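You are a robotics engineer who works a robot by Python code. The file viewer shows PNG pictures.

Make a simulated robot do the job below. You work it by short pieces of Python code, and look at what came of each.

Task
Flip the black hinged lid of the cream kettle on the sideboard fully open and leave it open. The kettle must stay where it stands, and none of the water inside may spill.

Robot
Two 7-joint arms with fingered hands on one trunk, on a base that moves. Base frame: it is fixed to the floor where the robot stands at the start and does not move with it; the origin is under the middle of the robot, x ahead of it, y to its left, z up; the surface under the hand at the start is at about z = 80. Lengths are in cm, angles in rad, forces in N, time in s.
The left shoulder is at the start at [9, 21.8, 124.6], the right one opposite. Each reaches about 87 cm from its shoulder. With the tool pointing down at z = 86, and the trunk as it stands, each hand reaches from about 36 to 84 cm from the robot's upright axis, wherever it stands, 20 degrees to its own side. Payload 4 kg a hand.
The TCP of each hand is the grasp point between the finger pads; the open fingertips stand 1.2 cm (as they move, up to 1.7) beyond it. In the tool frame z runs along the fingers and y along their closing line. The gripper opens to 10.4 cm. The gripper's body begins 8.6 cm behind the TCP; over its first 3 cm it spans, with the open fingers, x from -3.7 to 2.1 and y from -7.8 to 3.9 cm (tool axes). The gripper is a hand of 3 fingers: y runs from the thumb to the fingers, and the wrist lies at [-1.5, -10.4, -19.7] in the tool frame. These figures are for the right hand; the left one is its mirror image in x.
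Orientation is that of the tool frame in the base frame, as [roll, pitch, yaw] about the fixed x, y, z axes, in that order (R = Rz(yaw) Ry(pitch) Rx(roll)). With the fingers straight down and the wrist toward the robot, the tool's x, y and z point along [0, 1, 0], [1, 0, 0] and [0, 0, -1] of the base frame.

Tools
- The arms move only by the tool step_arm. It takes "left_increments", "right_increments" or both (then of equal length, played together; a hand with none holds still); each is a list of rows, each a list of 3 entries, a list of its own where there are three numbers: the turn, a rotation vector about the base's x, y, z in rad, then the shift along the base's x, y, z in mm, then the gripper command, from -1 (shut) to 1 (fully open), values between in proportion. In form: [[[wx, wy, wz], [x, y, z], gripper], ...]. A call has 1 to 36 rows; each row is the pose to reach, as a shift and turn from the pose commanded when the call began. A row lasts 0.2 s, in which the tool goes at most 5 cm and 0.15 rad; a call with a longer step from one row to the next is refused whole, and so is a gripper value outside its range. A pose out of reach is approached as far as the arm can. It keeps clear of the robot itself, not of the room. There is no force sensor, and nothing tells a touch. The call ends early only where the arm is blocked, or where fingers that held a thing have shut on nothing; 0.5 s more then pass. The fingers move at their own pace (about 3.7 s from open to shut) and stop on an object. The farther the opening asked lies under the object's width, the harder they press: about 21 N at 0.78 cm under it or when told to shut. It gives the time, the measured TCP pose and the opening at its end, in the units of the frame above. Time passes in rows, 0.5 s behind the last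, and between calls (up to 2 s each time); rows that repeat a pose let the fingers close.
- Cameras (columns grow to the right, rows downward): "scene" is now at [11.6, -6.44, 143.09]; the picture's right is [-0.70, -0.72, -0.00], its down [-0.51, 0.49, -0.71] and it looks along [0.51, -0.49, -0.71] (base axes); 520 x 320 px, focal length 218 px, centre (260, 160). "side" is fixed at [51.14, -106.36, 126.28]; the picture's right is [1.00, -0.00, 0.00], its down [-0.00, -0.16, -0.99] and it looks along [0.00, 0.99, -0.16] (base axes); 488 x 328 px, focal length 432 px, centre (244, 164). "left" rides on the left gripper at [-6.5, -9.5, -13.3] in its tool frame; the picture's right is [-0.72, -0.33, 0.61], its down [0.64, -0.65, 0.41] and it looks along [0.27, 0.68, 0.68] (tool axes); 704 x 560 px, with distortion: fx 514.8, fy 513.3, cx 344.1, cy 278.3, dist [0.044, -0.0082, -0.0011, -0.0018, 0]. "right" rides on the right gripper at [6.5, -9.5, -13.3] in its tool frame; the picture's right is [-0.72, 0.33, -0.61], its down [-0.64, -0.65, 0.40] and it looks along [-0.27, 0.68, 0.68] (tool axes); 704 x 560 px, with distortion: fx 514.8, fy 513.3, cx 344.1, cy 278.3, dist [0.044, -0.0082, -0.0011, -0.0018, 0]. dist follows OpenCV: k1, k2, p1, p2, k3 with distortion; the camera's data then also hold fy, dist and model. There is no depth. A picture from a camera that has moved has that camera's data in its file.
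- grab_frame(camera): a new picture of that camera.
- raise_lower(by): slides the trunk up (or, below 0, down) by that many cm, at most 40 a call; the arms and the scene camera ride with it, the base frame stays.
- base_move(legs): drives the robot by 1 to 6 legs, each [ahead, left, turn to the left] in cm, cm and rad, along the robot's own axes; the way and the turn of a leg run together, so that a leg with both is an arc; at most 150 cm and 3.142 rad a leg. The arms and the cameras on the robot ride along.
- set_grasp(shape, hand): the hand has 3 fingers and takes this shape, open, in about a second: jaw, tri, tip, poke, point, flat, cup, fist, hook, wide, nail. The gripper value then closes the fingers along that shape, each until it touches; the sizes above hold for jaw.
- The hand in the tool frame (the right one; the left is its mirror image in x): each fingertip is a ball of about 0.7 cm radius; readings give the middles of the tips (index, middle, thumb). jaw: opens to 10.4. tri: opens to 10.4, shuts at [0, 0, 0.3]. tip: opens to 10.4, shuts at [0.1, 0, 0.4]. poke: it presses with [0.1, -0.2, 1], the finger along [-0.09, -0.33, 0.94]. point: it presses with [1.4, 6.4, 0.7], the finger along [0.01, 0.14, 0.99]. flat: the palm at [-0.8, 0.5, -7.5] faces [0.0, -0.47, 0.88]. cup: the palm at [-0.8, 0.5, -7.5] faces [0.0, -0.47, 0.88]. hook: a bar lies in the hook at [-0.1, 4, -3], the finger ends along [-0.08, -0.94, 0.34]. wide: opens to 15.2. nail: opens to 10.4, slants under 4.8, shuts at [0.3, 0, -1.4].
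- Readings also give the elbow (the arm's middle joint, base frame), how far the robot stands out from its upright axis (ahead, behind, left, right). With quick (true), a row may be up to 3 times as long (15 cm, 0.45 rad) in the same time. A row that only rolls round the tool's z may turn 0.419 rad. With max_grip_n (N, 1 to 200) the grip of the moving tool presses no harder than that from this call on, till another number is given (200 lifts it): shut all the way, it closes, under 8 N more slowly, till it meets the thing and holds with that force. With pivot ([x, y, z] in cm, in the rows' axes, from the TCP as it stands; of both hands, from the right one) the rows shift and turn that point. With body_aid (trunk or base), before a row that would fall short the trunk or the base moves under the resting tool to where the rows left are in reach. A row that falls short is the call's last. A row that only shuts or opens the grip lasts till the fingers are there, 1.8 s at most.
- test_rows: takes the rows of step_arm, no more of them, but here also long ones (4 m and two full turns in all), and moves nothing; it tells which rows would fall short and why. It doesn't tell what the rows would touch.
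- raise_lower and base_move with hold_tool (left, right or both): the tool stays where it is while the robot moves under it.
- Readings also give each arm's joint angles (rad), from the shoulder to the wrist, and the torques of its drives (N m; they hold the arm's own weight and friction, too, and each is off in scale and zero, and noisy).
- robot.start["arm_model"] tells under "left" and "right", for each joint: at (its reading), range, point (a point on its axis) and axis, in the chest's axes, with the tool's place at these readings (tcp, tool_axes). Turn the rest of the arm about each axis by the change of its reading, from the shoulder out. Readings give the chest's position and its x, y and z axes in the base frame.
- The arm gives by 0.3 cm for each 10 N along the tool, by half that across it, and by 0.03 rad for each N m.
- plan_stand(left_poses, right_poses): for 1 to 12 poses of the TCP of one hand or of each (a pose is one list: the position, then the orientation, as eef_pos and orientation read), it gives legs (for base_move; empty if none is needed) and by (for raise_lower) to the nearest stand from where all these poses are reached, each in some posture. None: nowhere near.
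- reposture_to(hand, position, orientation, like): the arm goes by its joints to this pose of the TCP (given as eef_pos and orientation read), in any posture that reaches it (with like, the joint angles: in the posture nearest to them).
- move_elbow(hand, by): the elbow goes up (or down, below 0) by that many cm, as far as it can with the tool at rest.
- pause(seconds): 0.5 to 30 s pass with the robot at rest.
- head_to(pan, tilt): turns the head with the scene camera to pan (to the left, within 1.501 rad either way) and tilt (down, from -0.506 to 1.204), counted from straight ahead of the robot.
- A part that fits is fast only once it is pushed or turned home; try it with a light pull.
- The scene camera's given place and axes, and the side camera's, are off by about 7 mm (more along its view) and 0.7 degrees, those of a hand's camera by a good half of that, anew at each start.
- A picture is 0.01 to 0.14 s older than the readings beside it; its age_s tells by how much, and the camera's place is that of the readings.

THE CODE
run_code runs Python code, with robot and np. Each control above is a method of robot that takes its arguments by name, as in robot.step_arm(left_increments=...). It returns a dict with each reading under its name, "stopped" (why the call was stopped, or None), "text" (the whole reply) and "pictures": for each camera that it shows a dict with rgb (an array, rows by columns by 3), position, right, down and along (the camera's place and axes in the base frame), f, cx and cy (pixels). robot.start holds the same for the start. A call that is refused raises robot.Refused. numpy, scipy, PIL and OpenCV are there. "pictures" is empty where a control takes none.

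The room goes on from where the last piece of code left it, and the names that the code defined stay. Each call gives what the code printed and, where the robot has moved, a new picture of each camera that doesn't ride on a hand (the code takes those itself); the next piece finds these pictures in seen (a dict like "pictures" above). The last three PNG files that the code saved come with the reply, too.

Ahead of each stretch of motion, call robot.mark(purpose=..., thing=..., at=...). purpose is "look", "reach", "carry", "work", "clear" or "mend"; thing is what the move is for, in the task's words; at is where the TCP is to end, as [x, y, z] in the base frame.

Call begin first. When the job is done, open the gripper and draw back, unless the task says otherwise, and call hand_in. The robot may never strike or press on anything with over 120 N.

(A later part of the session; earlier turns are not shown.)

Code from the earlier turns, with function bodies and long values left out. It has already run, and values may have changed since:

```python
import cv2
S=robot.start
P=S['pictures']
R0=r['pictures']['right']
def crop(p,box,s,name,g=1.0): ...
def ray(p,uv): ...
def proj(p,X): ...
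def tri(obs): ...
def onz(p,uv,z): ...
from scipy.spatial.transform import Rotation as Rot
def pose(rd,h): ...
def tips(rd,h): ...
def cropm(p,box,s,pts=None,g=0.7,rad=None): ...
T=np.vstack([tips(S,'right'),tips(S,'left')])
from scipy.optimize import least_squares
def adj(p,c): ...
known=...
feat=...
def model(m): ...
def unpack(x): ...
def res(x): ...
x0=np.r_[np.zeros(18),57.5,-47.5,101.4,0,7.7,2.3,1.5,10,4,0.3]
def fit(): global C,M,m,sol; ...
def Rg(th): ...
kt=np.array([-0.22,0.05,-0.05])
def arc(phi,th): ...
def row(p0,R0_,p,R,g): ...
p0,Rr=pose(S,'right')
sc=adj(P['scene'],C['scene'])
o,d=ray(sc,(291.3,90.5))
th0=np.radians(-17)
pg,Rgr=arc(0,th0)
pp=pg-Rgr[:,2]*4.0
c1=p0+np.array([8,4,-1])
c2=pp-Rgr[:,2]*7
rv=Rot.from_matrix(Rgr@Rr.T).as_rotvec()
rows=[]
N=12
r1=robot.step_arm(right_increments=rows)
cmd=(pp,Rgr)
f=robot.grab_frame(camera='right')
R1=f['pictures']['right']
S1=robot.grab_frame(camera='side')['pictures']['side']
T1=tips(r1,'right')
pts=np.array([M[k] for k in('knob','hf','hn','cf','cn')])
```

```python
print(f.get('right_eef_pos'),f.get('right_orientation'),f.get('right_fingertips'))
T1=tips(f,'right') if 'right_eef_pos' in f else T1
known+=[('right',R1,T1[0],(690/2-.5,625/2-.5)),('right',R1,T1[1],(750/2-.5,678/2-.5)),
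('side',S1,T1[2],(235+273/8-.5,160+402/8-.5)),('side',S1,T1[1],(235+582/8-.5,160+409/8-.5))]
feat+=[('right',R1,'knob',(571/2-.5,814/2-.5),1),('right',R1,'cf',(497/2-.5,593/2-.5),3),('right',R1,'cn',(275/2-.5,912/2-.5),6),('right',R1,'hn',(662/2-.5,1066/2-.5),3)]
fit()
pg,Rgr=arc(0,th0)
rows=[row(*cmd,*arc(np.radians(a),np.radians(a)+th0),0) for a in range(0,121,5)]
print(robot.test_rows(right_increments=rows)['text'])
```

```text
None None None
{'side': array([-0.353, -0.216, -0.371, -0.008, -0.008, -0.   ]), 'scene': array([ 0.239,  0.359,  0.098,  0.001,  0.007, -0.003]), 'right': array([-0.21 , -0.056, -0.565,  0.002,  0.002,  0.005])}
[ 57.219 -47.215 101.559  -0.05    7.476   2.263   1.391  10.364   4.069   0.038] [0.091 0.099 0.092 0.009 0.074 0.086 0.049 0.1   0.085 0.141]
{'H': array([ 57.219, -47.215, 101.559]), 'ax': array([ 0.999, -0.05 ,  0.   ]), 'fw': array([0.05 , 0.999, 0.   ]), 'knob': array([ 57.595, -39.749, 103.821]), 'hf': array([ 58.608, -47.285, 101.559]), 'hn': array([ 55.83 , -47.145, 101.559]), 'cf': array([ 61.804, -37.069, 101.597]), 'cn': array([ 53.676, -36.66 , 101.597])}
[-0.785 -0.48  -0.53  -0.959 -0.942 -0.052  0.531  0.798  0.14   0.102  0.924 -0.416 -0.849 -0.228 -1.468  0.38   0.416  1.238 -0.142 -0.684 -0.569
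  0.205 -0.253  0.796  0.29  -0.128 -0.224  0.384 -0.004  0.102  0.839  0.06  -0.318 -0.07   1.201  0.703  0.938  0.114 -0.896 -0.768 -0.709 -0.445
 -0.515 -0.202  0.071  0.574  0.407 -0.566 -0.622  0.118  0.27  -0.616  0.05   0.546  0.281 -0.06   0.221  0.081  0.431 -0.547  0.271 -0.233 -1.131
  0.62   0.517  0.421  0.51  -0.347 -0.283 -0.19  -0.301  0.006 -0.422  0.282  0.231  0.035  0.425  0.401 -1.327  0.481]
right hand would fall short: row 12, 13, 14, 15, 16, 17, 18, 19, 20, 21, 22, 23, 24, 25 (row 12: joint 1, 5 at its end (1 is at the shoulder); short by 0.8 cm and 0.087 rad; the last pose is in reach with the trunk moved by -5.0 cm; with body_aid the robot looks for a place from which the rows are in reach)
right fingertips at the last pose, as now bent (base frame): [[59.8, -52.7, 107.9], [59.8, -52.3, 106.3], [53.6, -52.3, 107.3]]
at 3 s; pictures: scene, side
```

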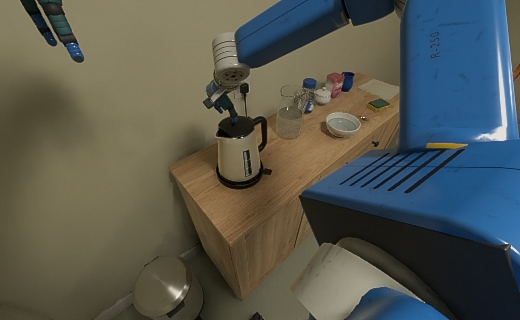

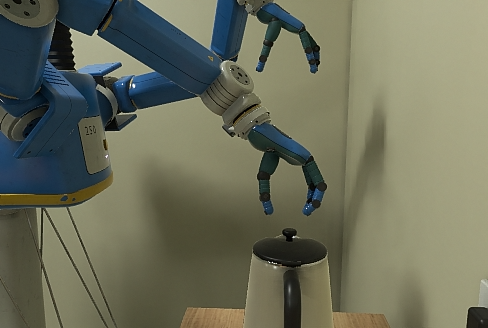

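```python
AM=S['arm_model']['right']
at=np.array(AM['at']);rng=np.array(AM['range']);pt=np.array(AM['point']);axs=np.array(AM['axis'])
def fk(q,rd):
    R=np.eye(3);t=np.zeros(3);J=[]
    for i in range(7):
        J.append(R@pt[i]+t)
        Ri=Rot.from_rotvec(axs[i]/np.linalg.norm(axs[i])*(q[i]-at[i])).as_matrix()
        t=t+R@(pt[i]-Ri@pt[i]);R=R@Ri
    Cx=np.array(rd['chest axes']).T;c=np.array(rd['chest position'])
    return c+Cx@(R@np.array(AM['tcp'])+t),Cx@R@np.array(AM['tool_axes']).T,c+np.array(J)@Cx.T
q1=np.array(r1['right_joint angles'])
p_,R_,J_=fk(q1,r1);print(p_,Rot.from_matrix(R_).as_euler('xyz'),J_)
off=np.array(r1['right_eef_pos'])-p_
def ik(p,R,q,ez=None,rd=r1,dz=0):
    def f(x):
        a,b,J=fk(x,rd)
        return np.r_[a+off+[0,0,dz]-p,30*Rot.from_matrix(b@R.T).as_rotvec(),0.02*(x-q),[] if ez is None else 0.05*(J[3,2]-ez)]
    s=least_squares(f,np.clip(q,rng[:,0]+1e-3,rng[:,1]-1e-3),bounds=rng.T)
    return s.x,np.linalg.norm(s.fun[:6]),fk(s.x,rd)[2][3]
q=q1
for ez in (142,135,128,121,114,107):
    q,e,E=ik(*cmd,q,ez);print('ez',ez,q,round(e,2),E)
    qq=q
    for a in range(0,121,10):
        qq,e,E=ik(*arc(np.radians(a),np.radians(a)+th0),qq,ez)
        if a%30==0:print('   ',a,qq,round(e,2),E)
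```

```text
[ 57.283 -38.051 107.746] [3.137 0.302 1.521] [[  7.05  -15.36  122.384]
 [  5.605 -22.186 122.954]
 [  9.224 -28.802 128.897]
 [ 20.436 -43.643 141.74 ]
 [ 30.203 -41.507 138.021]
 [ 46.975 -33.135 126.977]
 [ 50.231 -34.594 122.796]]
ez 142 [-0.753  2.448  0.536  1.858  1.363 -0.721  0.949] 0.0 [ 20.345 -43.481 141.999]
    0 [-0.799  2.519  0.442  1.85   1.265 -0.6    1.09 ] 0.0 [ 22.06  -42.175 141.997]
    30 [-0.649  2.41   0.172  1.659  2.783 -0.366 -0.214] 0.0 [ 18.364 -44.774 141.962]
    60 [-1.152  2.054  0.83   1.453  2.862 -0.699 -0.255] 3.59 [ 13.318 -51.247 134.108]
    90 [ 0.457  1.394 -0.501  0.956  2.862 -1.234 -0.234] 0.05 [ 17.378 -52.724 118.241]
    120 [ 0.795  0.961  0.756  0.035  1.679 -1.823 -0.146] 0.5 [ 27.177 -47.02  114.719]
ez 135 [-1.152  2.285  1.06   1.839  1.229 -0.943  0.863] 0.0 [ 19.727 -47.525 136.581]
    0 [-1.152  2.321  0.937  1.832  1.16  -0.838  0.953] 0.0 [ 20.598 -47.058 136.484]
    30 [-1.152  2.136  0.933  1.63   2.019 -0.584  0.292] 0.0 [ 15.697 -50.078 135.129]
    60 [-1.152  2.054  0.83   1.453  2.862 -0.699 -0.255] 3.59 [ 13.312 -51.249 134.106]
    90 [ 0.457  1.394 -0.501  0.956  2.862 -1.234 -0.235] 0.04 [ 17.379 -52.721 118.227]
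    120 [ 0.787  0.955  0.764  0.053  1.679 -1.822 -0.137] 0.46 [ 27.121 -46.96  114.422]
ez 128 [-1.152  2.285  1.06   1.839  1.228 -0.943  0.863] 0.01 [ 19.722 -47.528 136.58 ]
    0 [-1.152  2.321  0.937  1.832  1.16  -0.838  0.953] 0.01 [ 20.594 -47.061 136.483]
    30 [-1.152  2.136  0.933  1.63   2.019 -0.584  0.292] 0.01 [ 15.69  -50.081 135.127]
    60 [-1.152  2.054  0.83   1.453  2.862 -0.699 -0.255] 3.59 [ 13.307 -51.252 134.104]
    90 [ 0.457  1.393 -0.501  0.956  2.862 -1.234 -0.235] 0.02 [ 17.381 -52.719 118.213]
    120 [ 0.774  0.943  0.782  0.085  1.673 -1.821 -0.121] 0.41 [ 27.018 -46.859 113.925]
ez 121 [-1.152  2.285  1.06   1.839  1.228 -0.943  0.863] 0.01 [ 19.717 -47.532 136.579]
    0 [-1.152  2.32   0.937  1.832  1.16  -0.838  0.953] 0.01 [ 20.589 -47.065 136.482]
    30 [-1.152  2.136  0.934  1.631  2.018 -0.584  0.292] 0.01 [ 15.683 -50.085 135.125]
    60 [-1.152  2.054  0.83   1.453  2.862 -0.699 -0.255] 3.59 [ 13.301 -51.254 134.102]
    90 [ 0.457  1.393 -0.5    0.955  2.862 -1.235 -0.235] 0.01 [ 17.382 -52.716 118.199]
    120 [ 0.76   0.927  0.843  0.124  1.626 -1.823 -0.1  ] 0.37 [ 26.861 -46.738 113.302]
ez 114 [-1.152  2.285  1.06   1.839  1.228 -0.943  0.863] 0.01 [ 19.713 -47.535 136.577]
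    0 [-1.152  2.32   0.937  1.832  1.16  -0.838  0.953] 0.01 [ 20.584 -47.068 136.481]
    30 [-1.152  2.136  0.934  1.631  2.018 -0.584  0.293] 0.02 [ 15.676 -50.088 135.123]
    60 [-1.152  2.054  0.83   1.454  2.862 -0.699 -0.255] 3.59 [ 13.295 -51.256 134.1  ]
    90 [ 0.374  1.235 -0.108  0.949  2.496 -1.309 -0.081] 0.0 [ 17.62  -51.716 113.995]
    120 [ 0.71   1.007 -0.37   0.175  2.862 -1.741 -0.138] 0.35 [ 26.838 -46.362 112.374]
ez 107 [-1.152  2.284  1.06   1.839  1.228 -0.942  0.863] 0.02 [ 19.708 -47.538 136.576]
    0 [-1.152  2.32   0.937  1.832  1.16  -0.838  0.953] 0.02 [ 20.58  -47.071 136.48 ]
    30 [-1.152  2.135  0.934  1.631  2.018 -0.584  0.293] 0.02 [ 15.669 -50.091 135.121]
    60 [-1.152  2.053  0.83   1.454  2.862 -0.699 -0.255] 3.59 [ 13.289 -51.259 134.098]
    90 [ 0.49   0.856  0.594  0.957  1.696 -1.647  0.115] 0.0 [ 22.592 -46.311 107.003]
    120 [ 0.754  0.872  1.147  0.222  1.338 -1.853 -0.052] 0.35 [ 26.771 -46.176 111.83 ]
at 3 s; pictures: none, as the robot has not moved
```

```python
rs=np.random.default_rng(0)
def allsol(p,R,n=40,dz=0):
    out=[]
    for i in range(n):
        q=rng[:,0]+rs.random(7)*(rng[:,1]-rng[:,0])
        q,e,E=ik(p,R,q,dz=dz)
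        if e<0.05: out.append((q,E))
    return sorted(out,key=lambda a:a[1][2])
for name,(p,R) in dict(now=cmd,a0=arc(0,th0),a55=arc(np.radians(55),np.radians(55)+th0),a105=arc(np.radians(105),np.radians(105)+th0)).items():
    print(name)
    for q,E in allsol(p,R,30): print('  ',q,E,round(min((q-rng[:,0]).min(),(rng[:,1]-q).min()),2))
```

```text
now
   [ 0.615  0.395  0.299  1.96   0.08  -1.963 -0.23 ] [ 28.911 -33.172 100.687] 0.04
   [ 0.547  0.825  0.021  1.955  0.521 -1.832  0.209] [ 25.081 -44.166 106.355] 0.17
   [ 1.269 -0.348  1.23   1.99   2.325  1.574  1.979] [ 35.311  -7.745 111.898] 0.05
   [ 0.628  1.248 -0.328  1.961  0.855 -1.558  0.542] [ 22.    -50.698 116.851] 0.45
   [ 1.     1.531 -0.894  1.981 -2.103  1.283 -2.399] [ 20.642 -51.747 126.858] 0.53
   [ 1.045  1.545 -0.952  1.983  1.048 -1.264  0.754] [ 20.597 -51.684 127.525] 0.53
   [ 1.429  1.601 -1.423  1.993 -2.049  1.137 -2.312] [ 20.463 -50.881 131.861] 0.52
   [-1.152  2.285  1.06   1.839  1.229 -0.943  0.863] [ 19.728 -47.524 136.581] 0.0
   [ 1.926  1.574 -2.022  1.988 -2.012  0.987 -2.228] [ 20.657 -49.146 136.666] 0.53
   [-0.961  2.335  0.824  1.846 -1.86   0.861 -2.244] [ 19.905 -46.211 138.733] 0.19
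   [-0.866  2.376  0.699  1.851  1.314 -0.807  0.919] [ 20.055 -45.225 140.058] 0.19
   [2.336 0.042 2.566 1.97  1.915 0.623 1.361] [ 32.922  -9.133 142.773] 0.0
   [2.336 0.042 2.566 1.97  1.915 0.623 1.361] [ 32.922  -9.133 142.773] 0.0
   [2.336 0.042 2.566 1.97  1.915 0.623 1.361] [ 32.922  -9.133 142.773] 0.0
   [ 2.336  0.042  2.566  1.97  -1.227 -0.623 -1.78 ] [ 32.919  -9.14  142.782] 0.0
   [ 2.336  0.042  2.566  1.97  -1.227 -0.623 -1.78 ] [ 32.919  -9.14  142.782] 0.0
a0
   [ 0.545  0.319  0.344  1.952  0.023 -1.868 -0.294] [ 27.103 -31.473  98.42 ] 0.14
   [ 0.733 -0.044  0.659  1.963 -0.363 -1.798 -0.714] [ 30.756 -19.856  99.886] 0.21
   [ 0.468  1.    -0.116  1.947  0.636 -1.638  0.365] [ 21.787 -47.858 108.845] 0.37
   [ 1.208 -0.36   1.272  1.981  2.394  1.508  1.968] [ 34.571  -7.993 110.123] 0.04
   [ 1.213 -0.361  1.278  1.981  2.392  1.504  1.964] [ 34.595  -7.924 110.238] 0.04
   [ 1.486 -0.391  1.608  1.984 -0.86  -1.339 -1.339] [ 35.576  -5.231 116.556] 0.01
   [ 1.487 -0.391  1.609  1.983  2.281  1.338  1.803] [ 35.579  -5.226 116.578] 0.01
   [ 1.066  1.559 -1.098  1.978  0.989 -1.156  0.813] [ 20.365 -51.766 127.607] 0.54
   [ 1.149  1.572 -1.201  1.98   0.997 -1.129  0.833] [ 20.427 -51.597 128.583] 0.53
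   [ 1.322  1.589 -1.411  1.983  1.01  -1.077  0.87 ] [ 20.584 -51.187 130.407] 0.53
   [ 1.449  1.592 -1.564  1.984  1.018 -1.041  0.896] [ 20.722 -50.835 131.651] 0.53
   [ 2.075 -0.157  2.34   1.969 -1.043 -0.865 -1.709] [ 35.865  -6.123 133.634] 0.23
   [ 1.711  1.578 -1.88   1.981  1.031 -0.965  0.951] [ 21.089 -49.916 134.196] 0.53
   [ 1.811  1.565 -2.002  1.979  1.036 -0.932  0.974] [ 21.273 -49.461 135.231] 0.53
   [2.233 0.036 2.566 1.96  2.067 0.647 1.256] [ 34.943  -9.792 140.057] 0.0
   [2.233 0.036 2.566 1.96  2.067 0.647 1.256] [ 34.943  -9.792 140.057] 0.0
   [ 2.233  1.401 -2.566  1.96  -2.074  0.72  -2.005] [ 22.836 -45.592 141.276] 0.0
   [ 2.233  1.401 -2.566  1.96  -2.074  0.72  -2.005] [ 22.836 -45.592 141.276] 0.0
   [ 2.233  1.4   -2.566  1.96   1.068 -0.72   1.137] [ 22.837 -45.587 141.281] 0.0
   [-0.763  2.566  0.376  1.852 -1.861  0.551 -2.024] [ 22.401 -41.004 142.883] 0.0
   [-0.763  2.566  0.376  1.852  1.281 -0.551  1.118] [ 22.401 -41.004 142.883] 0.0
a55
   [ 0.629  0.593  0.756  1.478  0.927 -1.916  0.058] [ 27.692 -39.778 104.1  ] 0.09
   [ 0.715  0.509  0.868  1.482  0.764 -2.007 -0.029] [ 30.062 -37.219 104.46 ] 0.0
   [ 0.527  0.718  0.614  1.472  1.125 -1.777  0.145] [ 24.552 -43.151 104.586] 0.23
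   [ 0.459  0.822  0.51   1.468  1.265 -1.664  0.19 ] [ 22.267 -45.586 105.67 ] 0.34
   [ 0.448  0.841  0.491  1.467  1.289 -1.643  0.196] [ 21.88  -45.996 105.922] 0.36
   [ 0.42   0.891  0.444  1.465 -1.79   1.588 -2.932] [ 20.898 -47.033 106.662] 0.07
   [ 0.393  0.945  0.394  1.464  1.416 -1.531  0.22 ] [ 19.913 -48.068 107.563] 0.48
   [ 0.326  1.108  0.247  1.459  1.606 -1.359  0.23 ] [ 17.378 -50.691 110.858] 0.65
   [ 0.29   1.452 -0.116  1.457 -1.109  1.025 -3.002] [ 14.308 -53.659 119.708] 0.0
   [ 0.29   1.452 -0.116  1.457 -1.109  1.025 -3.002] [ 14.307 -53.659 119.709] 0.0
   [ 0.29   1.452 -0.116  1.457 -1.109  1.025 -3.002] [ 14.308 -53.659 119.709] 0.0
   [ 0.29   1.452 -0.116  1.457 -1.109  1.025 -3.002] [ 14.307 -53.659 119.709] 0.0
   [ 0.29   1.452 -0.116  1.457 -1.109  1.025 -3.002] [ 14.307 -53.659 119.709] 0.0
   [ 0.29   1.452 -0.116  1.457 -1.109  1.025 -3.002] [ 14.307 -53.659 119.709] 0.0
   [ 0.293  1.464 -0.132  1.457  2.049 -1.014  0.133] [ 14.26  -53.698 120.041] 0.81
   [ 0.54   1.685 -0.632  1.473  2.417 -0.827 -0.048] [ 14.132 -53.58  126.795] 0.44
   [ 0.821  1.744 -1.002  1.487 -0.58   0.775  3.002] [ 14.476 -53.155 129.184] 0.0
   [ 0.848  1.747 -1.034  1.488 -0.57   0.772  2.995] [ 14.507 -53.12  129.346] 0.01
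   [ 1.383  1.769 -1.665  1.496 -0.412  0.727  2.875] [ 15.156 -52.409 131.954] 0.13
   [ 1.545  1.764 -1.855  1.494 -0.363  0.717  2.837] [ 15.391 -52.16  132.683] 0.17
   [-0.944  2.276  0.358  1.357  0.259  0.743  2.477] [ 18.044 -48.111 137.229] 0.21
   [-0.935  2.285  0.339  1.358 -2.862 -0.745 -0.677] [ 18.17  -47.964 137.389] 0.0
   [-0.869  2.385  0.152  1.363  0.507  0.784  2.327] [ 19.715 -46.139 139.048] 0.18
   [-0.857  2.566 -0.083  1.363 -2.284 -0.899 -1.003] [ 22.798 -42.517 140.928] 0.0
a105
   [ 0.609  0.803  0.809  0.674  1.608 -1.774  0.073] [ 25.36  -45.007 107.841] 0.23
   [ 0.529  0.899  0.506  0.668  1.948 -1.655  0.047] [ 23.266 -46.821 108.493] 0.35
   [ 0.767  0.709  1.242  0.681  1.096 -1.948  0.034] [ 28.774 -42.656 108.703] 0.06
   [ 0.493  0.972  0.299  0.666  2.174 -1.586  0.01 ] [ 22.146 -47.969 109.416] 0.42
   [ 0.837  0.692  1.408  0.683  0.888 -2.007 -0.008] [ 30.021 -41.982 109.593] 0.0
   [ 0.837  0.692  1.408  0.683  0.888 -2.007 -0.008] [ 30.021 -41.982 109.593] 0.0
   [ 0.837  0.692  1.408  0.683  0.888 -2.007 -0.008] [ 30.021 -41.982 109.593] 0.0
   [ 0.474  1.084 -0.019  0.664  2.506 -1.504 -0.069] [ 21.016 -49.424 111.309] 0.36
   [ 0.489  1.164 -0.264  0.666 -0.395  1.464  3.002] [ 20.613 -50.24  112.953] 0.0
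   [ 0.489  1.164 -0.264  0.666 -0.395  1.464  3.002] [ 20.613 -50.24  112.953] 0.0
   [ 0.507  1.201 -0.389  0.667  2.862 -1.451 -0.177] [ 20.55  -50.552 113.803] 0.0
   [ 0.77   1.357 -1.247  0.682  0.381  1.461  2.739] [ 21.846 -51.149 118.92 ] 0.26
   [ 1.109  1.341 -2.06   0.68  -2.241 -1.576 -0.555] [ 24.802 -49.929 122.179] 0.43
   [ 1.23   1.283 -2.418  0.673  1.151  1.655  2.54 ] [ 26.533 -48.888 123.023] 0.15
   [ 1.269  1.25  -2.566  0.67  -1.877 -1.693 -0.616] [ 27.315 -48.36  123.22 ] 0.0
at 3 s; pictures: none, as the robot has not moved
```

```python
for qg in ([0.547,0.825,0.021,1.955,0.521,-1.832,0.209],[0.628,1.248,-0.328,1.961,0.855,-1.558,0.542],[1.045,1.545,-0.952,1.983,1.048,-1.264,0.754]):
    qg=np.array(qg);print(qg)
    for s in np.linspace(0,1,9):
        a,b,J=fk(q1+(qg-q1)*s,r1);print('  ',round(s,2),a+off,Rot.from_matrix(b@Rgr.T).as_rotvec(),J[3])
def arc2(phi,th0_,psi,beta,slip=0):
    Rl=Rot.from_rotvec(M['ax']*phi).as_matrix()
    K=M['H']+Rl@(M['knob']-M['H'])
    R=Rot.from_rotvec(M['ax']*(phi*(1-slip)+th0_)).as_matrix()@Rot.from_rotvec([0,0,psi]).as_matrix()@Rg(0)@Rot.from_rotvec([beta,0,0]).as_matrix()
    return K-R@kt,R
for psi in (-50,-25,0,25,50,75):
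    for beta in (-25,0,25):
        rows=[row(*cmd,*arc2(np.radians(a),np.radians(-20),np.radians(psi),np.radians(beta),.1),0) for a in range(0,116,5)]
        t=robot.test_rows(right_increments=rows)['text'].split('\n')[0]
        i=t.find('(');print(psi,beta,t[i:i+110] if i>0 else t)
```

```text
[ 0.547  0.825  0.021  1.955  0.521 -1.832  0.209]
   0.0 [ 57.52 -38.32 107.35] [-0.005 -0.004  0.002] [ 20.436 -43.643 141.74 ]
   0.12 [ 56.168 -46.008 112.287] [-0.087 -0.085 -0.085] [ 15.388 -47.585 140.089]
   0.25 [ 53.831 -51.957 114.634] [-0.131 -0.129 -0.169] [ 11.441 -50.843 136.395]
   0.38 [ 51.688 -55.758 114.544] [-0.139 -0.141 -0.234] [  9.174 -53.171 131.146]
   0.5 [ 50.61  -57.117 112.713] [-0.121 -0.128 -0.268] [  8.931 -54.325 125.02 ]
   0.62 [ 50.985 -55.906 110.149] [-0.086 -0.099 -0.262] [ 10.767 -54.097 118.787]
   0.75 [ 52.683 -52.195 107.909] [-0.047 -0.062 -0.213] [ 14.44  -52.344 113.206]
   0.88 [ 55.14  -46.254 106.856] [-0.015 -0.027 -0.122] [ 19.442 -49.016 108.917]
   1.0 [ 57.521 -38.536 107.503] [-0.     0.001  0.004] [ 25.069 -44.179 106.359]
[ 0.628  1.248 -0.328  1.961  0.855 -1.558  0.542]
   0.0 [ 57.52 -38.32 107.35] [-0.005 -0.004  0.002] [ 20.436 -43.643 141.74 ]
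   0.12 [ 56.144 -45.02  111.427] [-0.063 -0.067 -0.098] [ 16.163 -46.578 141.065]
   0.25 [ 54.104 -50.042 113.412] [-0.084 -0.102 -0.186] [ 12.715 -49.244 138.852]
   0.38 [ 52.314 -53.13  113.446] [-0.077 -0.111 -0.248] [ 10.515 -51.485 135.42 ]
   0.5 [ 51.433 -54.121 112.078] [-0.051 -0.1   -0.275] [  9.848 -53.13  131.212]
   0.62 [ 51.749 -52.978 110.088] [-0.019 -0.075 -0.263] [ 10.827 -54.007 126.747]
   0.75 [ 53.165 -49.809 108.274] [ 0.008 -0.045 -0.21 ] [ 13.374 -53.962 122.557]
   0.88 [ 55.282 -44.865 107.285] [ 0.017 -0.018 -0.118] [ 17.233 -52.881 119.128]
   1.0 [ 57.524 -38.516 107.514] [-0.     0.     0.004] [ 21.994 -50.701 116.848]
[ 1.045  1.545 -0.952  1.983  1.048 -1.264  0.754]
   0.0 [ 57.52 -38.32 107.35] [-0.005 -0.004  0.002] [ 20.436 -43.643 141.74 ]
   0.12 [ 56.058 -45.143 111.468] [-0.056 -0.069 -0.112] [ 16.23  -45.802 142.029]
   0.25 [ 53.972 -50.129 113.461] [-0.064 -0.108 -0.21 ] [ 12.773 -47.967 140.805]
   0.38 [ 52.242 -53.011 113.421] [-0.041 -0.12  -0.276] [ 10.532 -49.982 138.421]
   0.5 [ 51.535 -53.662 111.962] [-0.001 -0.111 -0.302] [  9.803 -51.665 135.375]
   0.62 [ 52.054 -52.147 109.947] [ 0.038 -0.087 -0.283] [ 10.676 -52.824 132.238]
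   0.75 [ 53.563 -48.761 108.203] [ 0.06  -0.055 -0.22 ] [ 13.016 -53.291 129.582]
   0.88 [ 55.559 -44.007 107.304] [ 0.051 -0.023 -0.121] [ 16.484 -52.935 127.896]
   1.0 [ 57.512 -38.538 107.507] [-0.     0.001  0.004] [ 20.586 -51.688 127.529]
-50 -25 (row 1: joint 1, 2 at its end (1 is at the shoulder); short by 1.3 cm and 0.279 rad; another posture of the ar
-50 0 (row 1: joint 1, 2 at its end (1 is at the shoulder); short by 0.7 cm and 0.14 rad; another posture of the arm
-50 25 (row 1: joint 1, 2 at its end (1 is at the shoulder); short by 0.9 cm and 0.209 rad; no clear posture reaches 
-25 -25 (row 20: joint 1, 5 at its end (1 is at the shoulder); short by 0.5 cm and 0.052 rad; another posture of the a
-25 0 (row 16: joint 1, 5 at its end (1 is at the shoulder); short by 0.3 cm and 0.035 rad; another posture of the a
-25 25 (row 1: joint 1, 2 at its end (1 is at the shoulder); short by 0.8 cm and 0.105 rad; no clear posture reaches 
0 -25 (row 12: the arm can't take that pose from this posture; short by 0.5 cm and 0.07 rad; another posture of the 
0 0 (row 13: joint 1, 5 at its end (1 is at the shoulder); short by 0.3 cm and 0.035 rad; another posture of the a
0 25 (row 1: joint 1, 2 at its end (1 is at the shoulder); short by 0.7 cm and 0.07 rad; no clear posture reaches t
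25 -25 (row 16: joint 1, 2 at its end (1 is at the shoulder); short by 0.7 cm and 0.087 rad; another posture of the a
25 0 (row 10: joint 1, 5 at its end (1 is at the shoulder); short by 0.7 cm and 0.07 rad; the last pose is in reach
25 25 (row 1: joint 1, 2 at its end (1 is at the shoulder); short by 0.8 cm and 0.122 rad; no clear posture reaches 
50 -25 (row 2: joint 1, 5 at its end (1 is at the shoulder); short by 0.5 cm and 0.087 rad; another posture of the ar
50 0 (row 7: joint 1, 5 at its end (1 is at the shoulder); short by 0.7 cm and 0.087 rad; no clear posture reaches 
50 25 (row 1: joint 1, 2 at its end (1 is at the shoulder); short by 0.9 cm and 0.209 rad; no clear posture reaches 
75 -25 (row 1: joint 1, 5 at its end (1 is at the shoulder); short by 1.0 cm and 0.314 rad; the last pose is in reach
75 0 (row 4: joint 1, 5 at its end (1 is at the shoulder); short by 0.5 cm and 0.07 rad; no clear posture reaches t
75 25 (row 1: joint 1, 2 at its end (1 is at the shoulder); short by 1.0 cm and 0.349 rad; no clear posture reaches
at 3 s; pictures: scene, side
```

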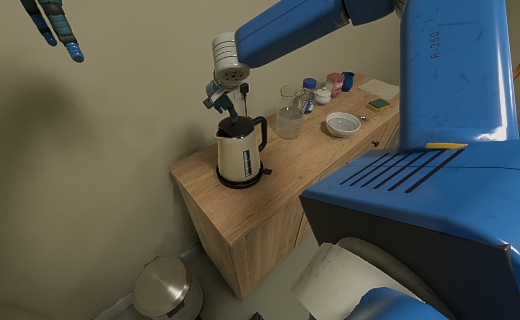

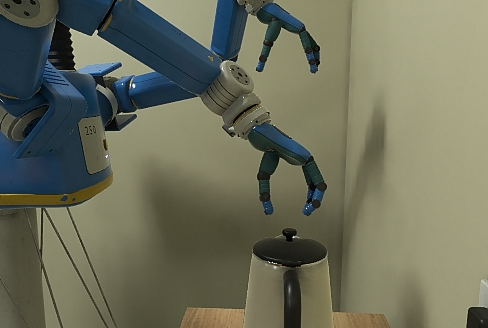

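```python
pp2=pg-Rgr[:,2]*5.0
ql,e,E=ik(pp2,Rgr,np.array([0.6,1.15,-0.22,1.96,0.8,-1.63,0.47]),116);print(ql,e,E)
robot.mark(purpose='reach',thing='black hinged lid of the kettle (its knob)',at=pg.tolist())
r2=robot.reposture_to(hand='right',position=pp2.tolist(),orientation=Rot.from_matrix(Rgr).as_euler('xyz').tolist(),like=ql.tolist())
print(r2['text'],pp2)
cmd=(pp2,Rgr)
rows=[row(*cmd,*arc(np.radians(a),np.radians(a)+th0),0) for a in range(0,121,5)]
print(robot.test_rows(right_increments=rows)['text'])
R2=robot.grab_frame(camera='right')['pictures']['right']
pts=np.array([M[k] for k in('knob','hf','hn','cf','cn')])
cropm(adj(R2,C['right']),(0,200,500,560),2,np.vstack([pts,tips(r2,'right')])).save('a.png')
```

```text
[ 0.641  1.203 -0.289  1.957  0.834 -1.617  0.518] 1.6580978539285332e-06 [ 22.848 -50.082 115.999]
time_s: 6.9
left_eef_pos: [59.27, -10.49, 131.09]
left_orientation: [-3.139, -0.002, 1.572]
left_finger_gap: 10.37
left_shape: jaw
left_fingertips: [[-0.55, 5.85, 0.26], [1.02, 5.95, 0.39], [-0.04, -5.92, 0.2]]
left_joint angles: [1.735, 0.166, -0.504, 1.18, 0.667, -2.007, 0.923]
left_joint torques: [16.89, 7.23, 4.07, 2.42, -0.39, 0.43, -0.16]
left_elbow: [39.76, 14.31, 130.51]
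right_eef_pos: [57.65, -38.19, 108.38]
right_orientation: [3.141, 0.296, 1.522]
right_finger_gap: 4.62
right_shape: jaw
right_fingertips: [[0.66, 2.96, 0.36], [-1.12, 3.12, 0.39], [0.04, -3.14, 0.3]]
right_joint angles: [0.635, 1.196, -0.283, 1.962, 0.826, -1.62, 0.515]
right_joint torques: [13.85, 10.01, 7.1, 1.27, -0.47, 0.31, 0.05]
right_elbow: [22.85, -50.24, 115.69]
trunk travel left (down, up): [-63.8, 30.2]
robot x, y, heading: [0.22, 0.3, 0.0]
stands out: [66.9, 30.5, 31.2, 58.3]
chest position: [0.31, -0.21, 122.26]
chest axes: [[1.0, 0.0001, -0.0027], [-0.0001, 1.0, 0.0021], [0.0027, -0.0021, 1.0]]
head pan, tilt: [-0.77, 0.78] [ 57.628 -38.091 108.491]
right hand would fall short: row 25 (row 25: the arm is stretched; short by 0.5 cm and 0.052 rad; the last pose is in reach with the trunk moved by -5.0 cm; with body_aid the robot looks for a place from which the rows are in reach)
right fingertips at the last pose, as now bent (base frame): [[59.9, -52.8, 107.8], [60.0, -52.4, 106.1], [53.8, -52.5, 107.2]]
at 7 s; pictures: scene, side, a.png
```

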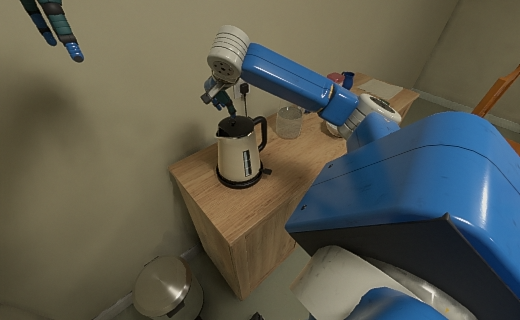

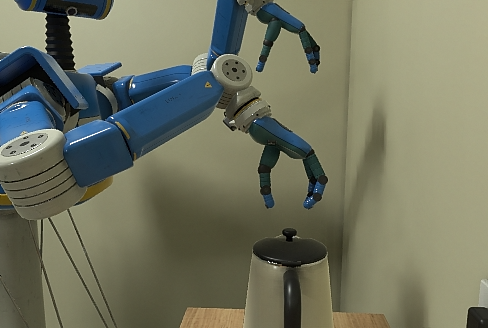

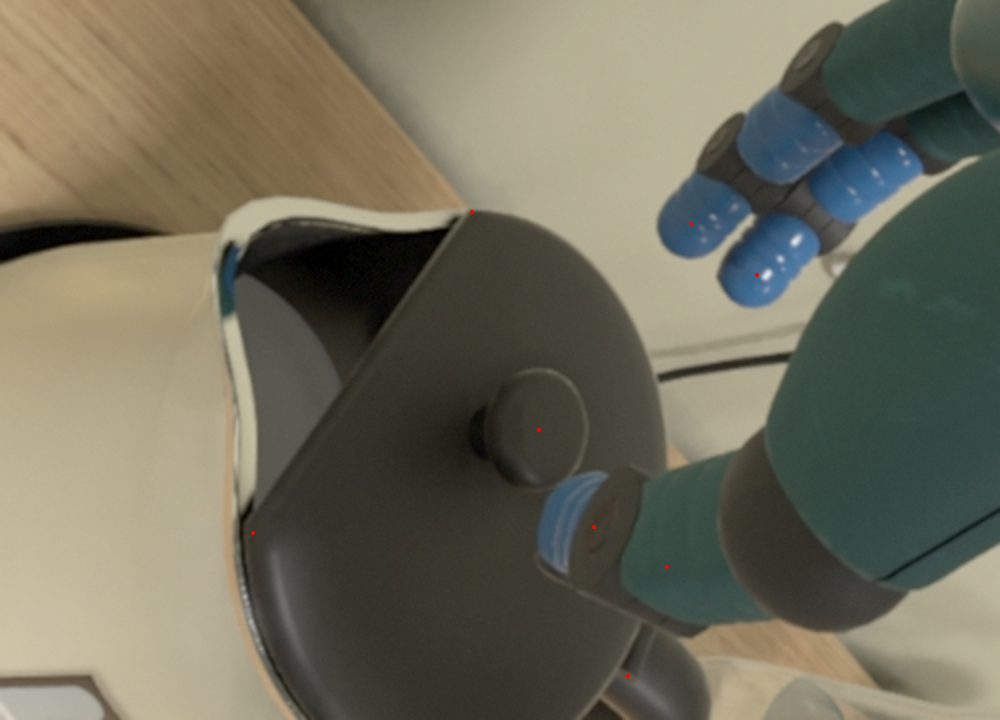

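```python
cmd=(np.array(r2['right_eef_pos']),Rgr)
rows=[row(*cmd,cmd[0]+(pg-cmd[0])*s,Rgr,g) for s,g in((.2,-.12),(.48,-.17),(.74,-.22),(.92,-.27),(1,-.32))]+[row(*cmd,pg,Rgr,-1)]
robot.mark(purpose='reach',thing='black hinged lid of the kettle (its knob)',at=pg.tolist())
r3=robot.step_arm(right_increments=rows,max_grip_n=8);cmd=(pg,Rgr)
def show(r):
    print(r['stopped'],{k:v for k,v in r.items() if k.startswith('right') or k=='time_s'})
show(r3);print(pg)
def lidpts(phi):
    return np.array([M['H']+Rot.from_rotvec(M['ax']*phi).apply(M[k]-M['H']) for k in('knob','hf','hn','cf','cn')])
def look(r,phi):
    a=robot.grab_frame(camera='right')['pictures']['right'];b=robot.grab_frame(camera='side')['pictures']['side'];c=robot.grab_frame(camera='scene')['pictures']['scene']
    pts=np.vstack([lidpts(phi),tips(r,'right')])
    cropm(adj(a,C['right']),(0,130,600,560),2,pts).save('a.png')
    cropm(adj(b,C['side']),(230,170,350,328),6,pts).save('b.png')
    cropm(adj(c,C['scene']),(200,80,300,195),8,pts).save('c.png')
    return a,b,c
V3=look(r3,0)
```

```text
None {'time_s': 9.8, 'right_eef_pos': [57.54, -39.53, 103.7], 'right_orientation': [-3.141, 0.298, 1.52], 'right_finger_gap': 1.73, 'right_shape': 'jaw', 'right_fingertips': [[0.59, 1.48, 0.39], [-1.09, 1.67, 0.36], [-0.03, -1.59, 0.29]], 'right_joint angles': [0.517, 1.192, -0.286, 1.958, 0.766, -1.513, 0.518], 'right_joint torques': [12.59, 9.8, 7.04, 2.82, -0.22, 0.44, 0.08], 'right_elbow': [20.81, -50.57, 114.0], "right joints allow a turn about the tool's z of": [2.443, -3.316]}
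[ 57.555 -39.551 103.709]
at 10 s; pictures: scene, side, a.png, b.png, c.png
```

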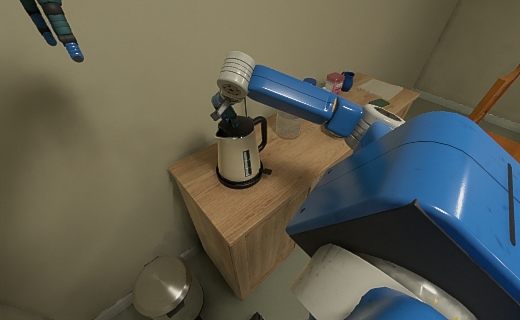

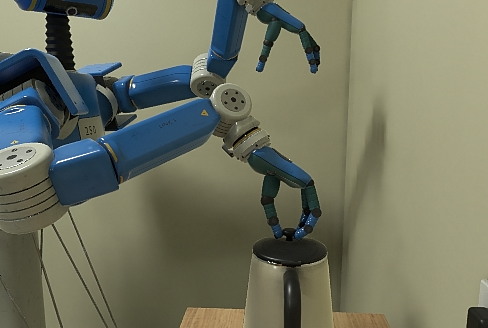

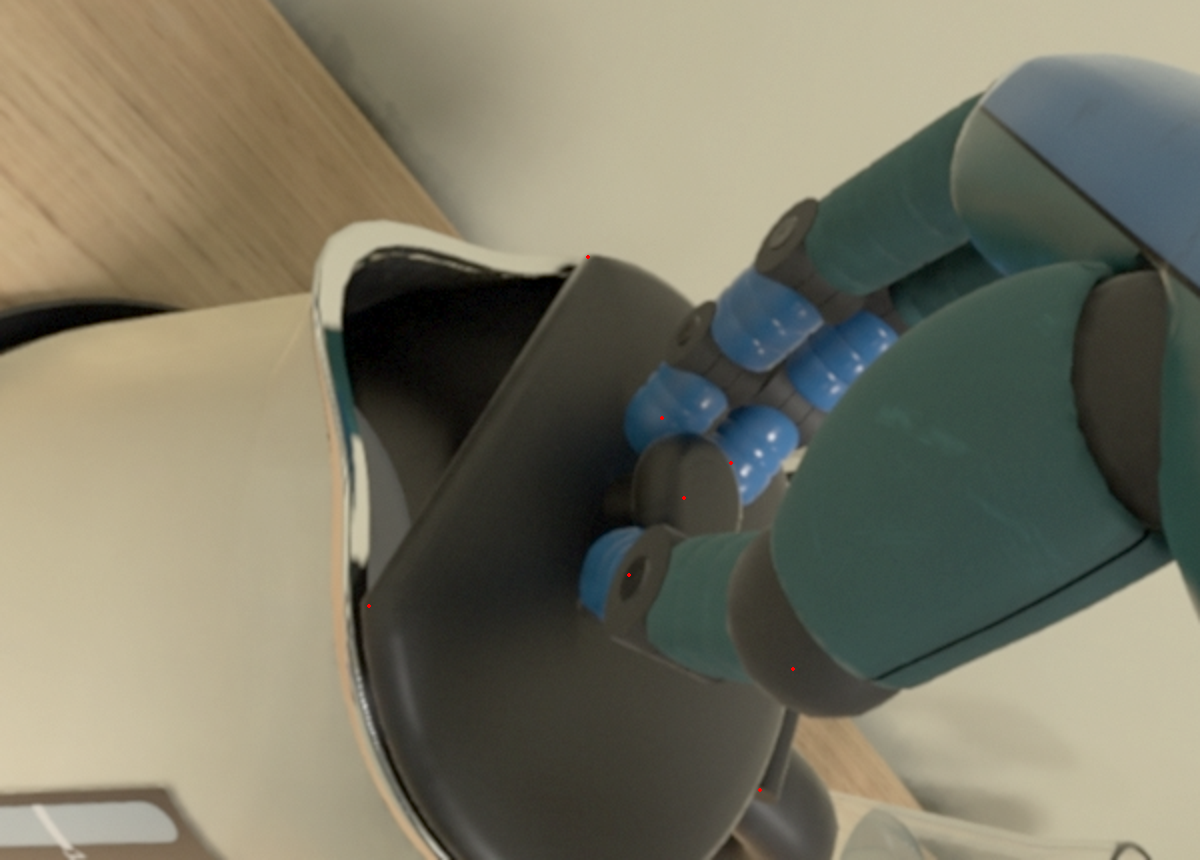

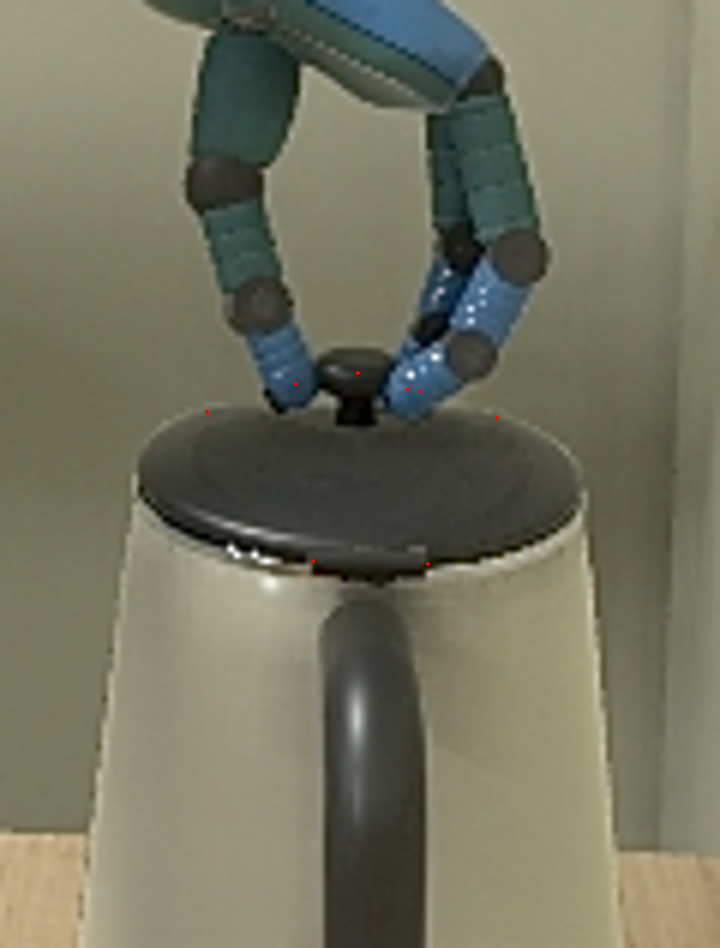

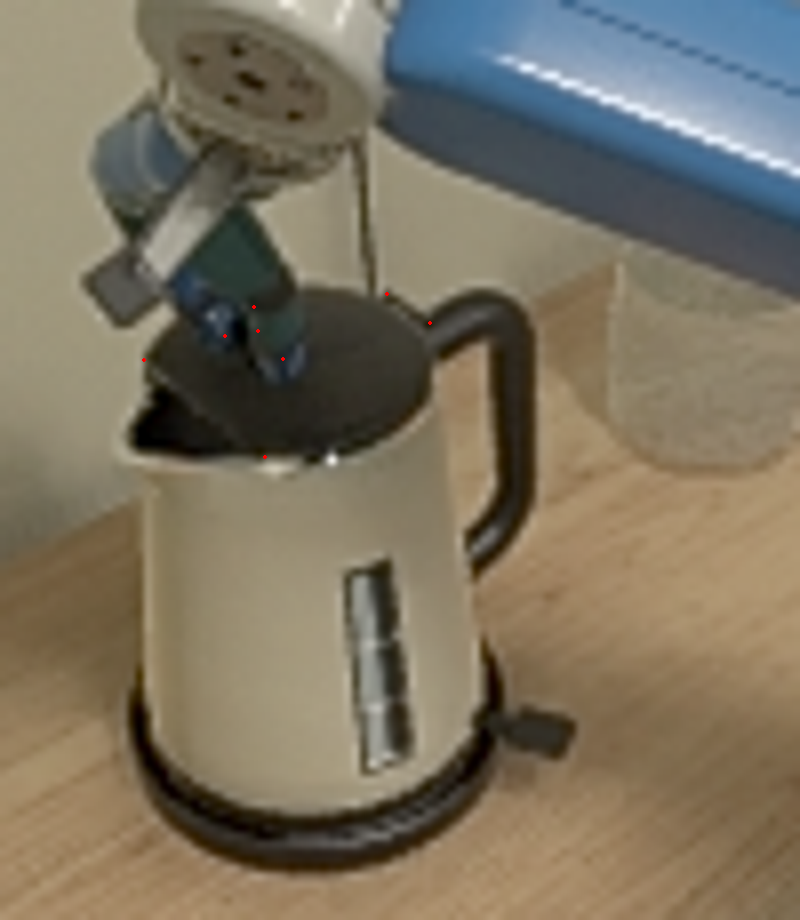

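```python
def swing(angles,thf=lambda a:np.radians(a)+th0):
    global cmd
    ps=[arc(np.radians(a),thf(a)) for a in angles]
    rows=[row(*cmd,*p,-1) for p in ps]
    t=robot.test_rows(right_increments=rows)['text'];print(t)
    assert t.startswith('every')
    robot.mark(purpose='work',thing='black hinged lid of the kettle',at=ps[-1][0].tolist())
    r=robot.step_arm(right_increments=rows);cmd=ps[-1];show(r);print(cmd[0],Rot.from_matrix(pose(r,'right')[1]@cmd[1].T).as_rotvec())
    return r
A=[1.5,4,7.5]+list(np.arange(11.5,65,4.4))+[68,70]
t=robot.test_rows(right_increments=[row(*cmd,*arc(np.radians(a),np.radians(a)+th0),-1) for a in A+list(range(74,113,4))])['text'];print(t)
assert t.startswith('every')
r4=swing(A)
V4=look(r4,np.radians(70))
```

```text
every row is in reach
right fingertips at the last pose, as now bent (base frame): [[58.3, -51.5, 108.8], [58.5, -51.4, 107.1], [55.3, -51.4, 108.2]]
every row is in reach
right fingertips at the last pose, as now bent (base frame): [[58.6, -45.9, 109.8], [58.7, -46.9, 108.5], [55.6, -46.2, 109.4]]
None {'time_s': 13.7, 'right_eef_pos': [57.2, -46.48, 109.66], 'right_orientation': [-3.141, -0.926, 1.525], 'right_finger_gap': 1.62, 'right_shape': 'jaw', 'right_fingertips': [[0.63, 1.17, 0.43], [-1.28, 1.47, 0.38], [0.03, -1.63, 0.26]], 'right_joint angles': [0.363, 1.011, 0.356, 1.269, 1.721, -1.449, 0.164], 'right_joint torques': [13.61, 15.13, 5.85, 5.78, 1.33, 1.27, 0.04], 'right_elbow': [18.95, -49.2, 109.01], "right joints allow a turn about the tool's z of": [1.92, -1.047]}
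[ 57.199 -46.611 109.504] [0.001 0.    0.005]
at 14 s; pictures: scene, side, a.png, b.png, c.png
```

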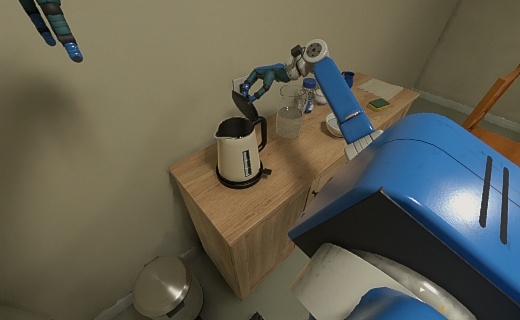

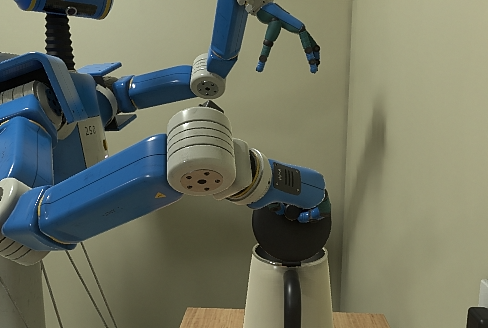

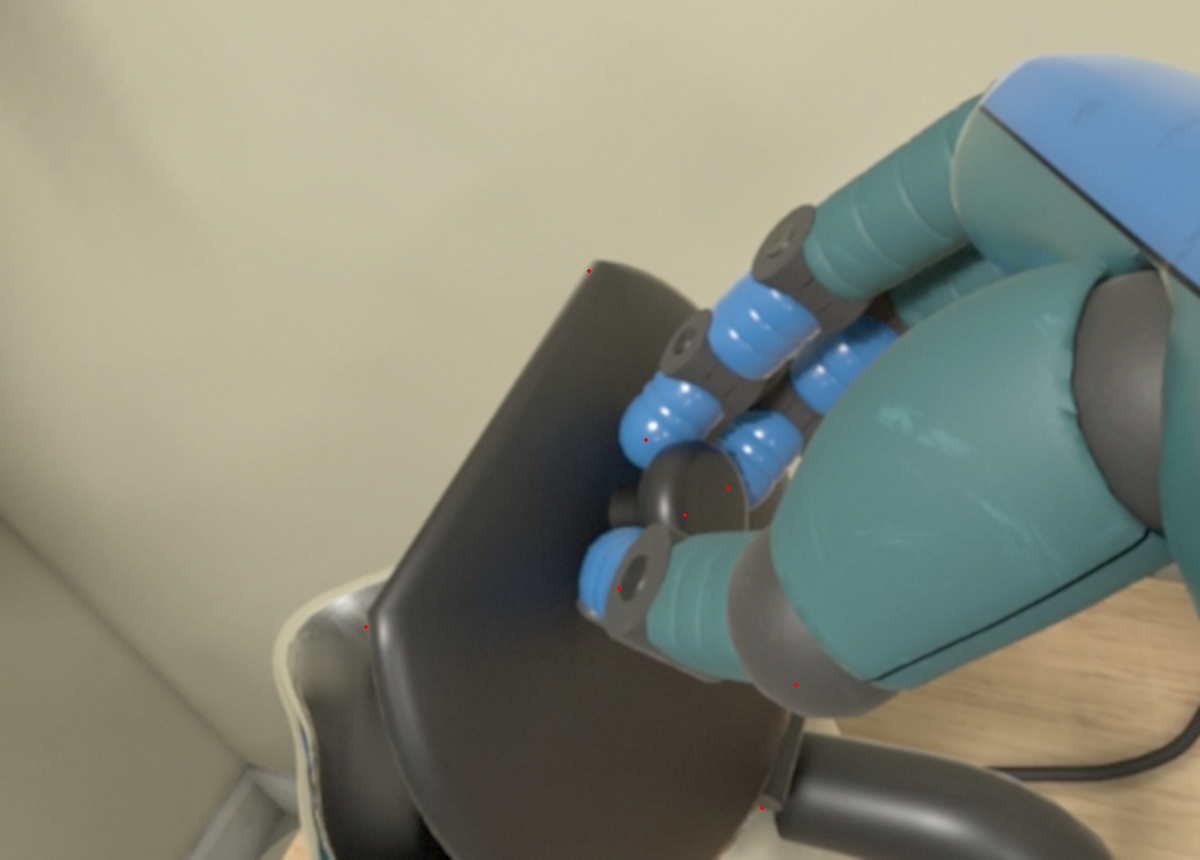

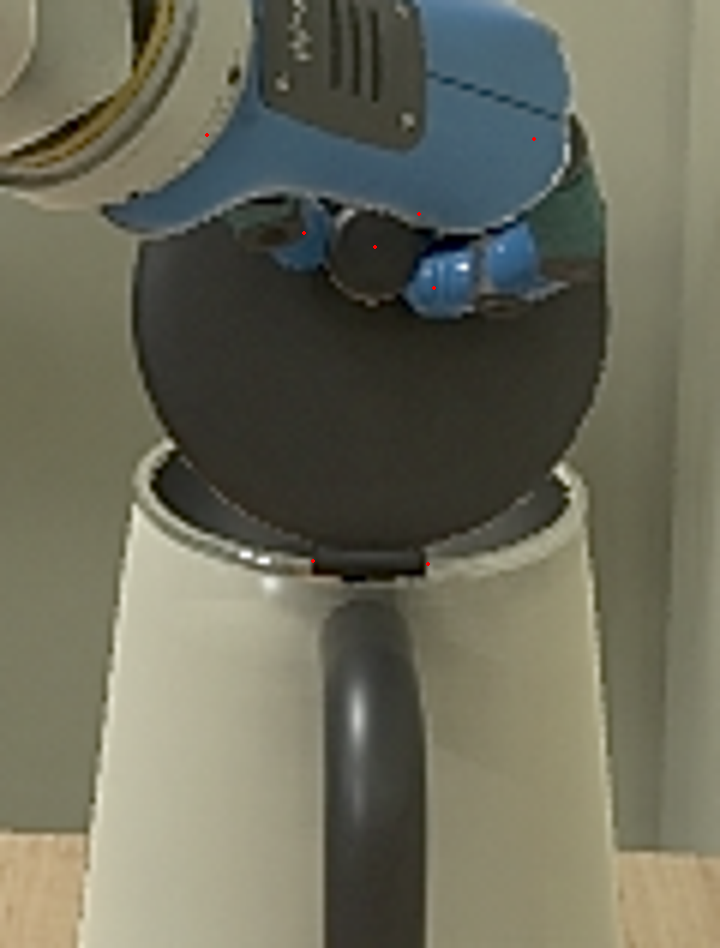

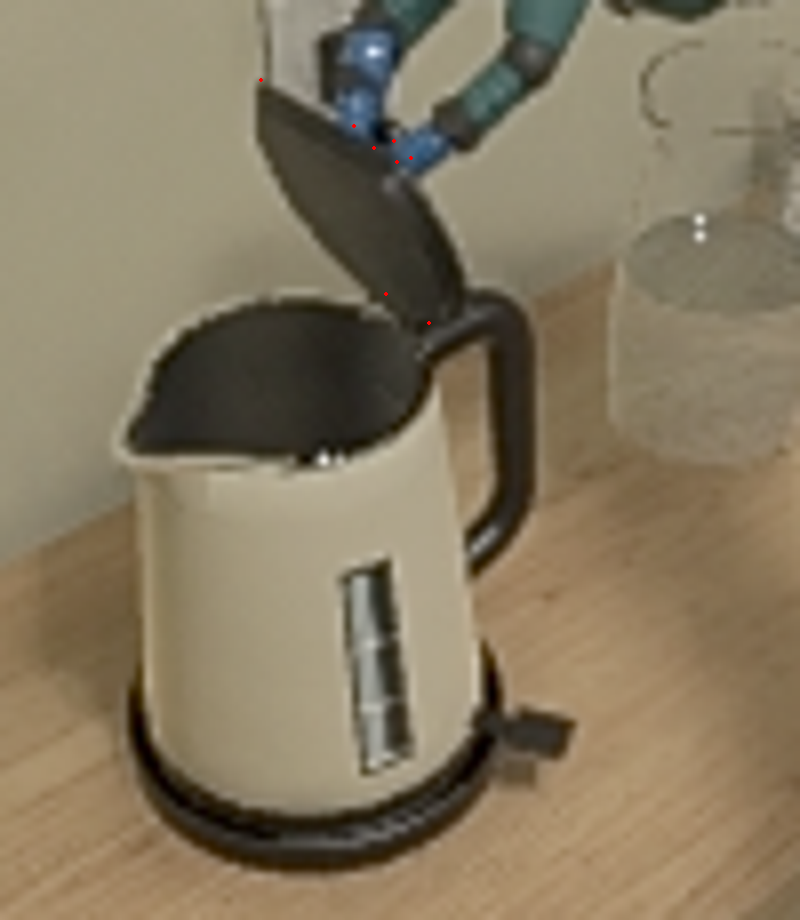

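```python
r5=swing([72,75.5,79,82.5,85.5,88])
V5=look(r5,np.radians(88))
def shift(a,b,box):
    g=lambda p:cv2.cvtColor(np.asarray(p['rgb']).astype(np.uint8),cv2.COLOR_RGB2GRAY)[box[1]:box[3],box[0]:box[2]].astype(np.float32)
    w=np.eye(2,3,dtype=np.float32)
    cc,w=cv2.findTransformECC(g(a),g(b),w,cv2.MOTION_TRANSLATION,(3,200,1e-6),None,1)
    return round(cc,3),w[:,2]
def kchk(V): print('kettle side',shift(P['side'],V[1],(240,268,340,328)),'scene',shift(P['scene'],V[2],(212,140,275,192)),'table',shift(P['scene'],V[2],(160,150,212,230)))
kchk(V4);kchk(V5)
```

```text
every row is in reach
right fingertips at the last pose, as now bent (base frame): [[58.3, -48.5, 109.8], [58.5, -49.1, 108.1], [55.5, -48.6, 109.3]]
None {'time_s': 15.5, 'right_eef_pos': [57.25, -48.93, 109.59], 'right_orientation': [3.133, -1.24, 1.529], 'right_finger_gap': 1.62, 'right_shape': 'jaw', 'right_fingertips': [[0.67, 1.14, 0.41], [-1.28, 1.47, 0.38], [0.15, -1.47, 0.19]], 'right_joint angles': [0.421, 0.944, 0.433, 1.004, 1.871, -1.534, 0.105], 'right_joint torques': [11.06, 16.22, 4.28, 5.06, 0.6, 0.63, -0.05], 'right_elbow': [20.66, -47.91, 107.86], "right joints allow a turn about the tool's z of": [1.571, -0.698]}
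[ 57.074 -49.092 109.301] [ 0.001 -0.003  0.   ]
kettle side (0.974, array([0.132, 0.042], dtype=float32)) scene (0.984, array([-0.067,  0.072], dtype=float32)) table (0.996, array([-0.026,  0.117], dtype=float32))
kettle side (0.961, array([ 0.371, -0.32 ], dtype=float32)) scene (0.941, array([ 0.518, -0.304], dtype=float32)) table (0.99, array([ 0.13 , -0.076], dtype=float32))
at 15 s; pictures: scene, side, a.png, b.png, c.png
```

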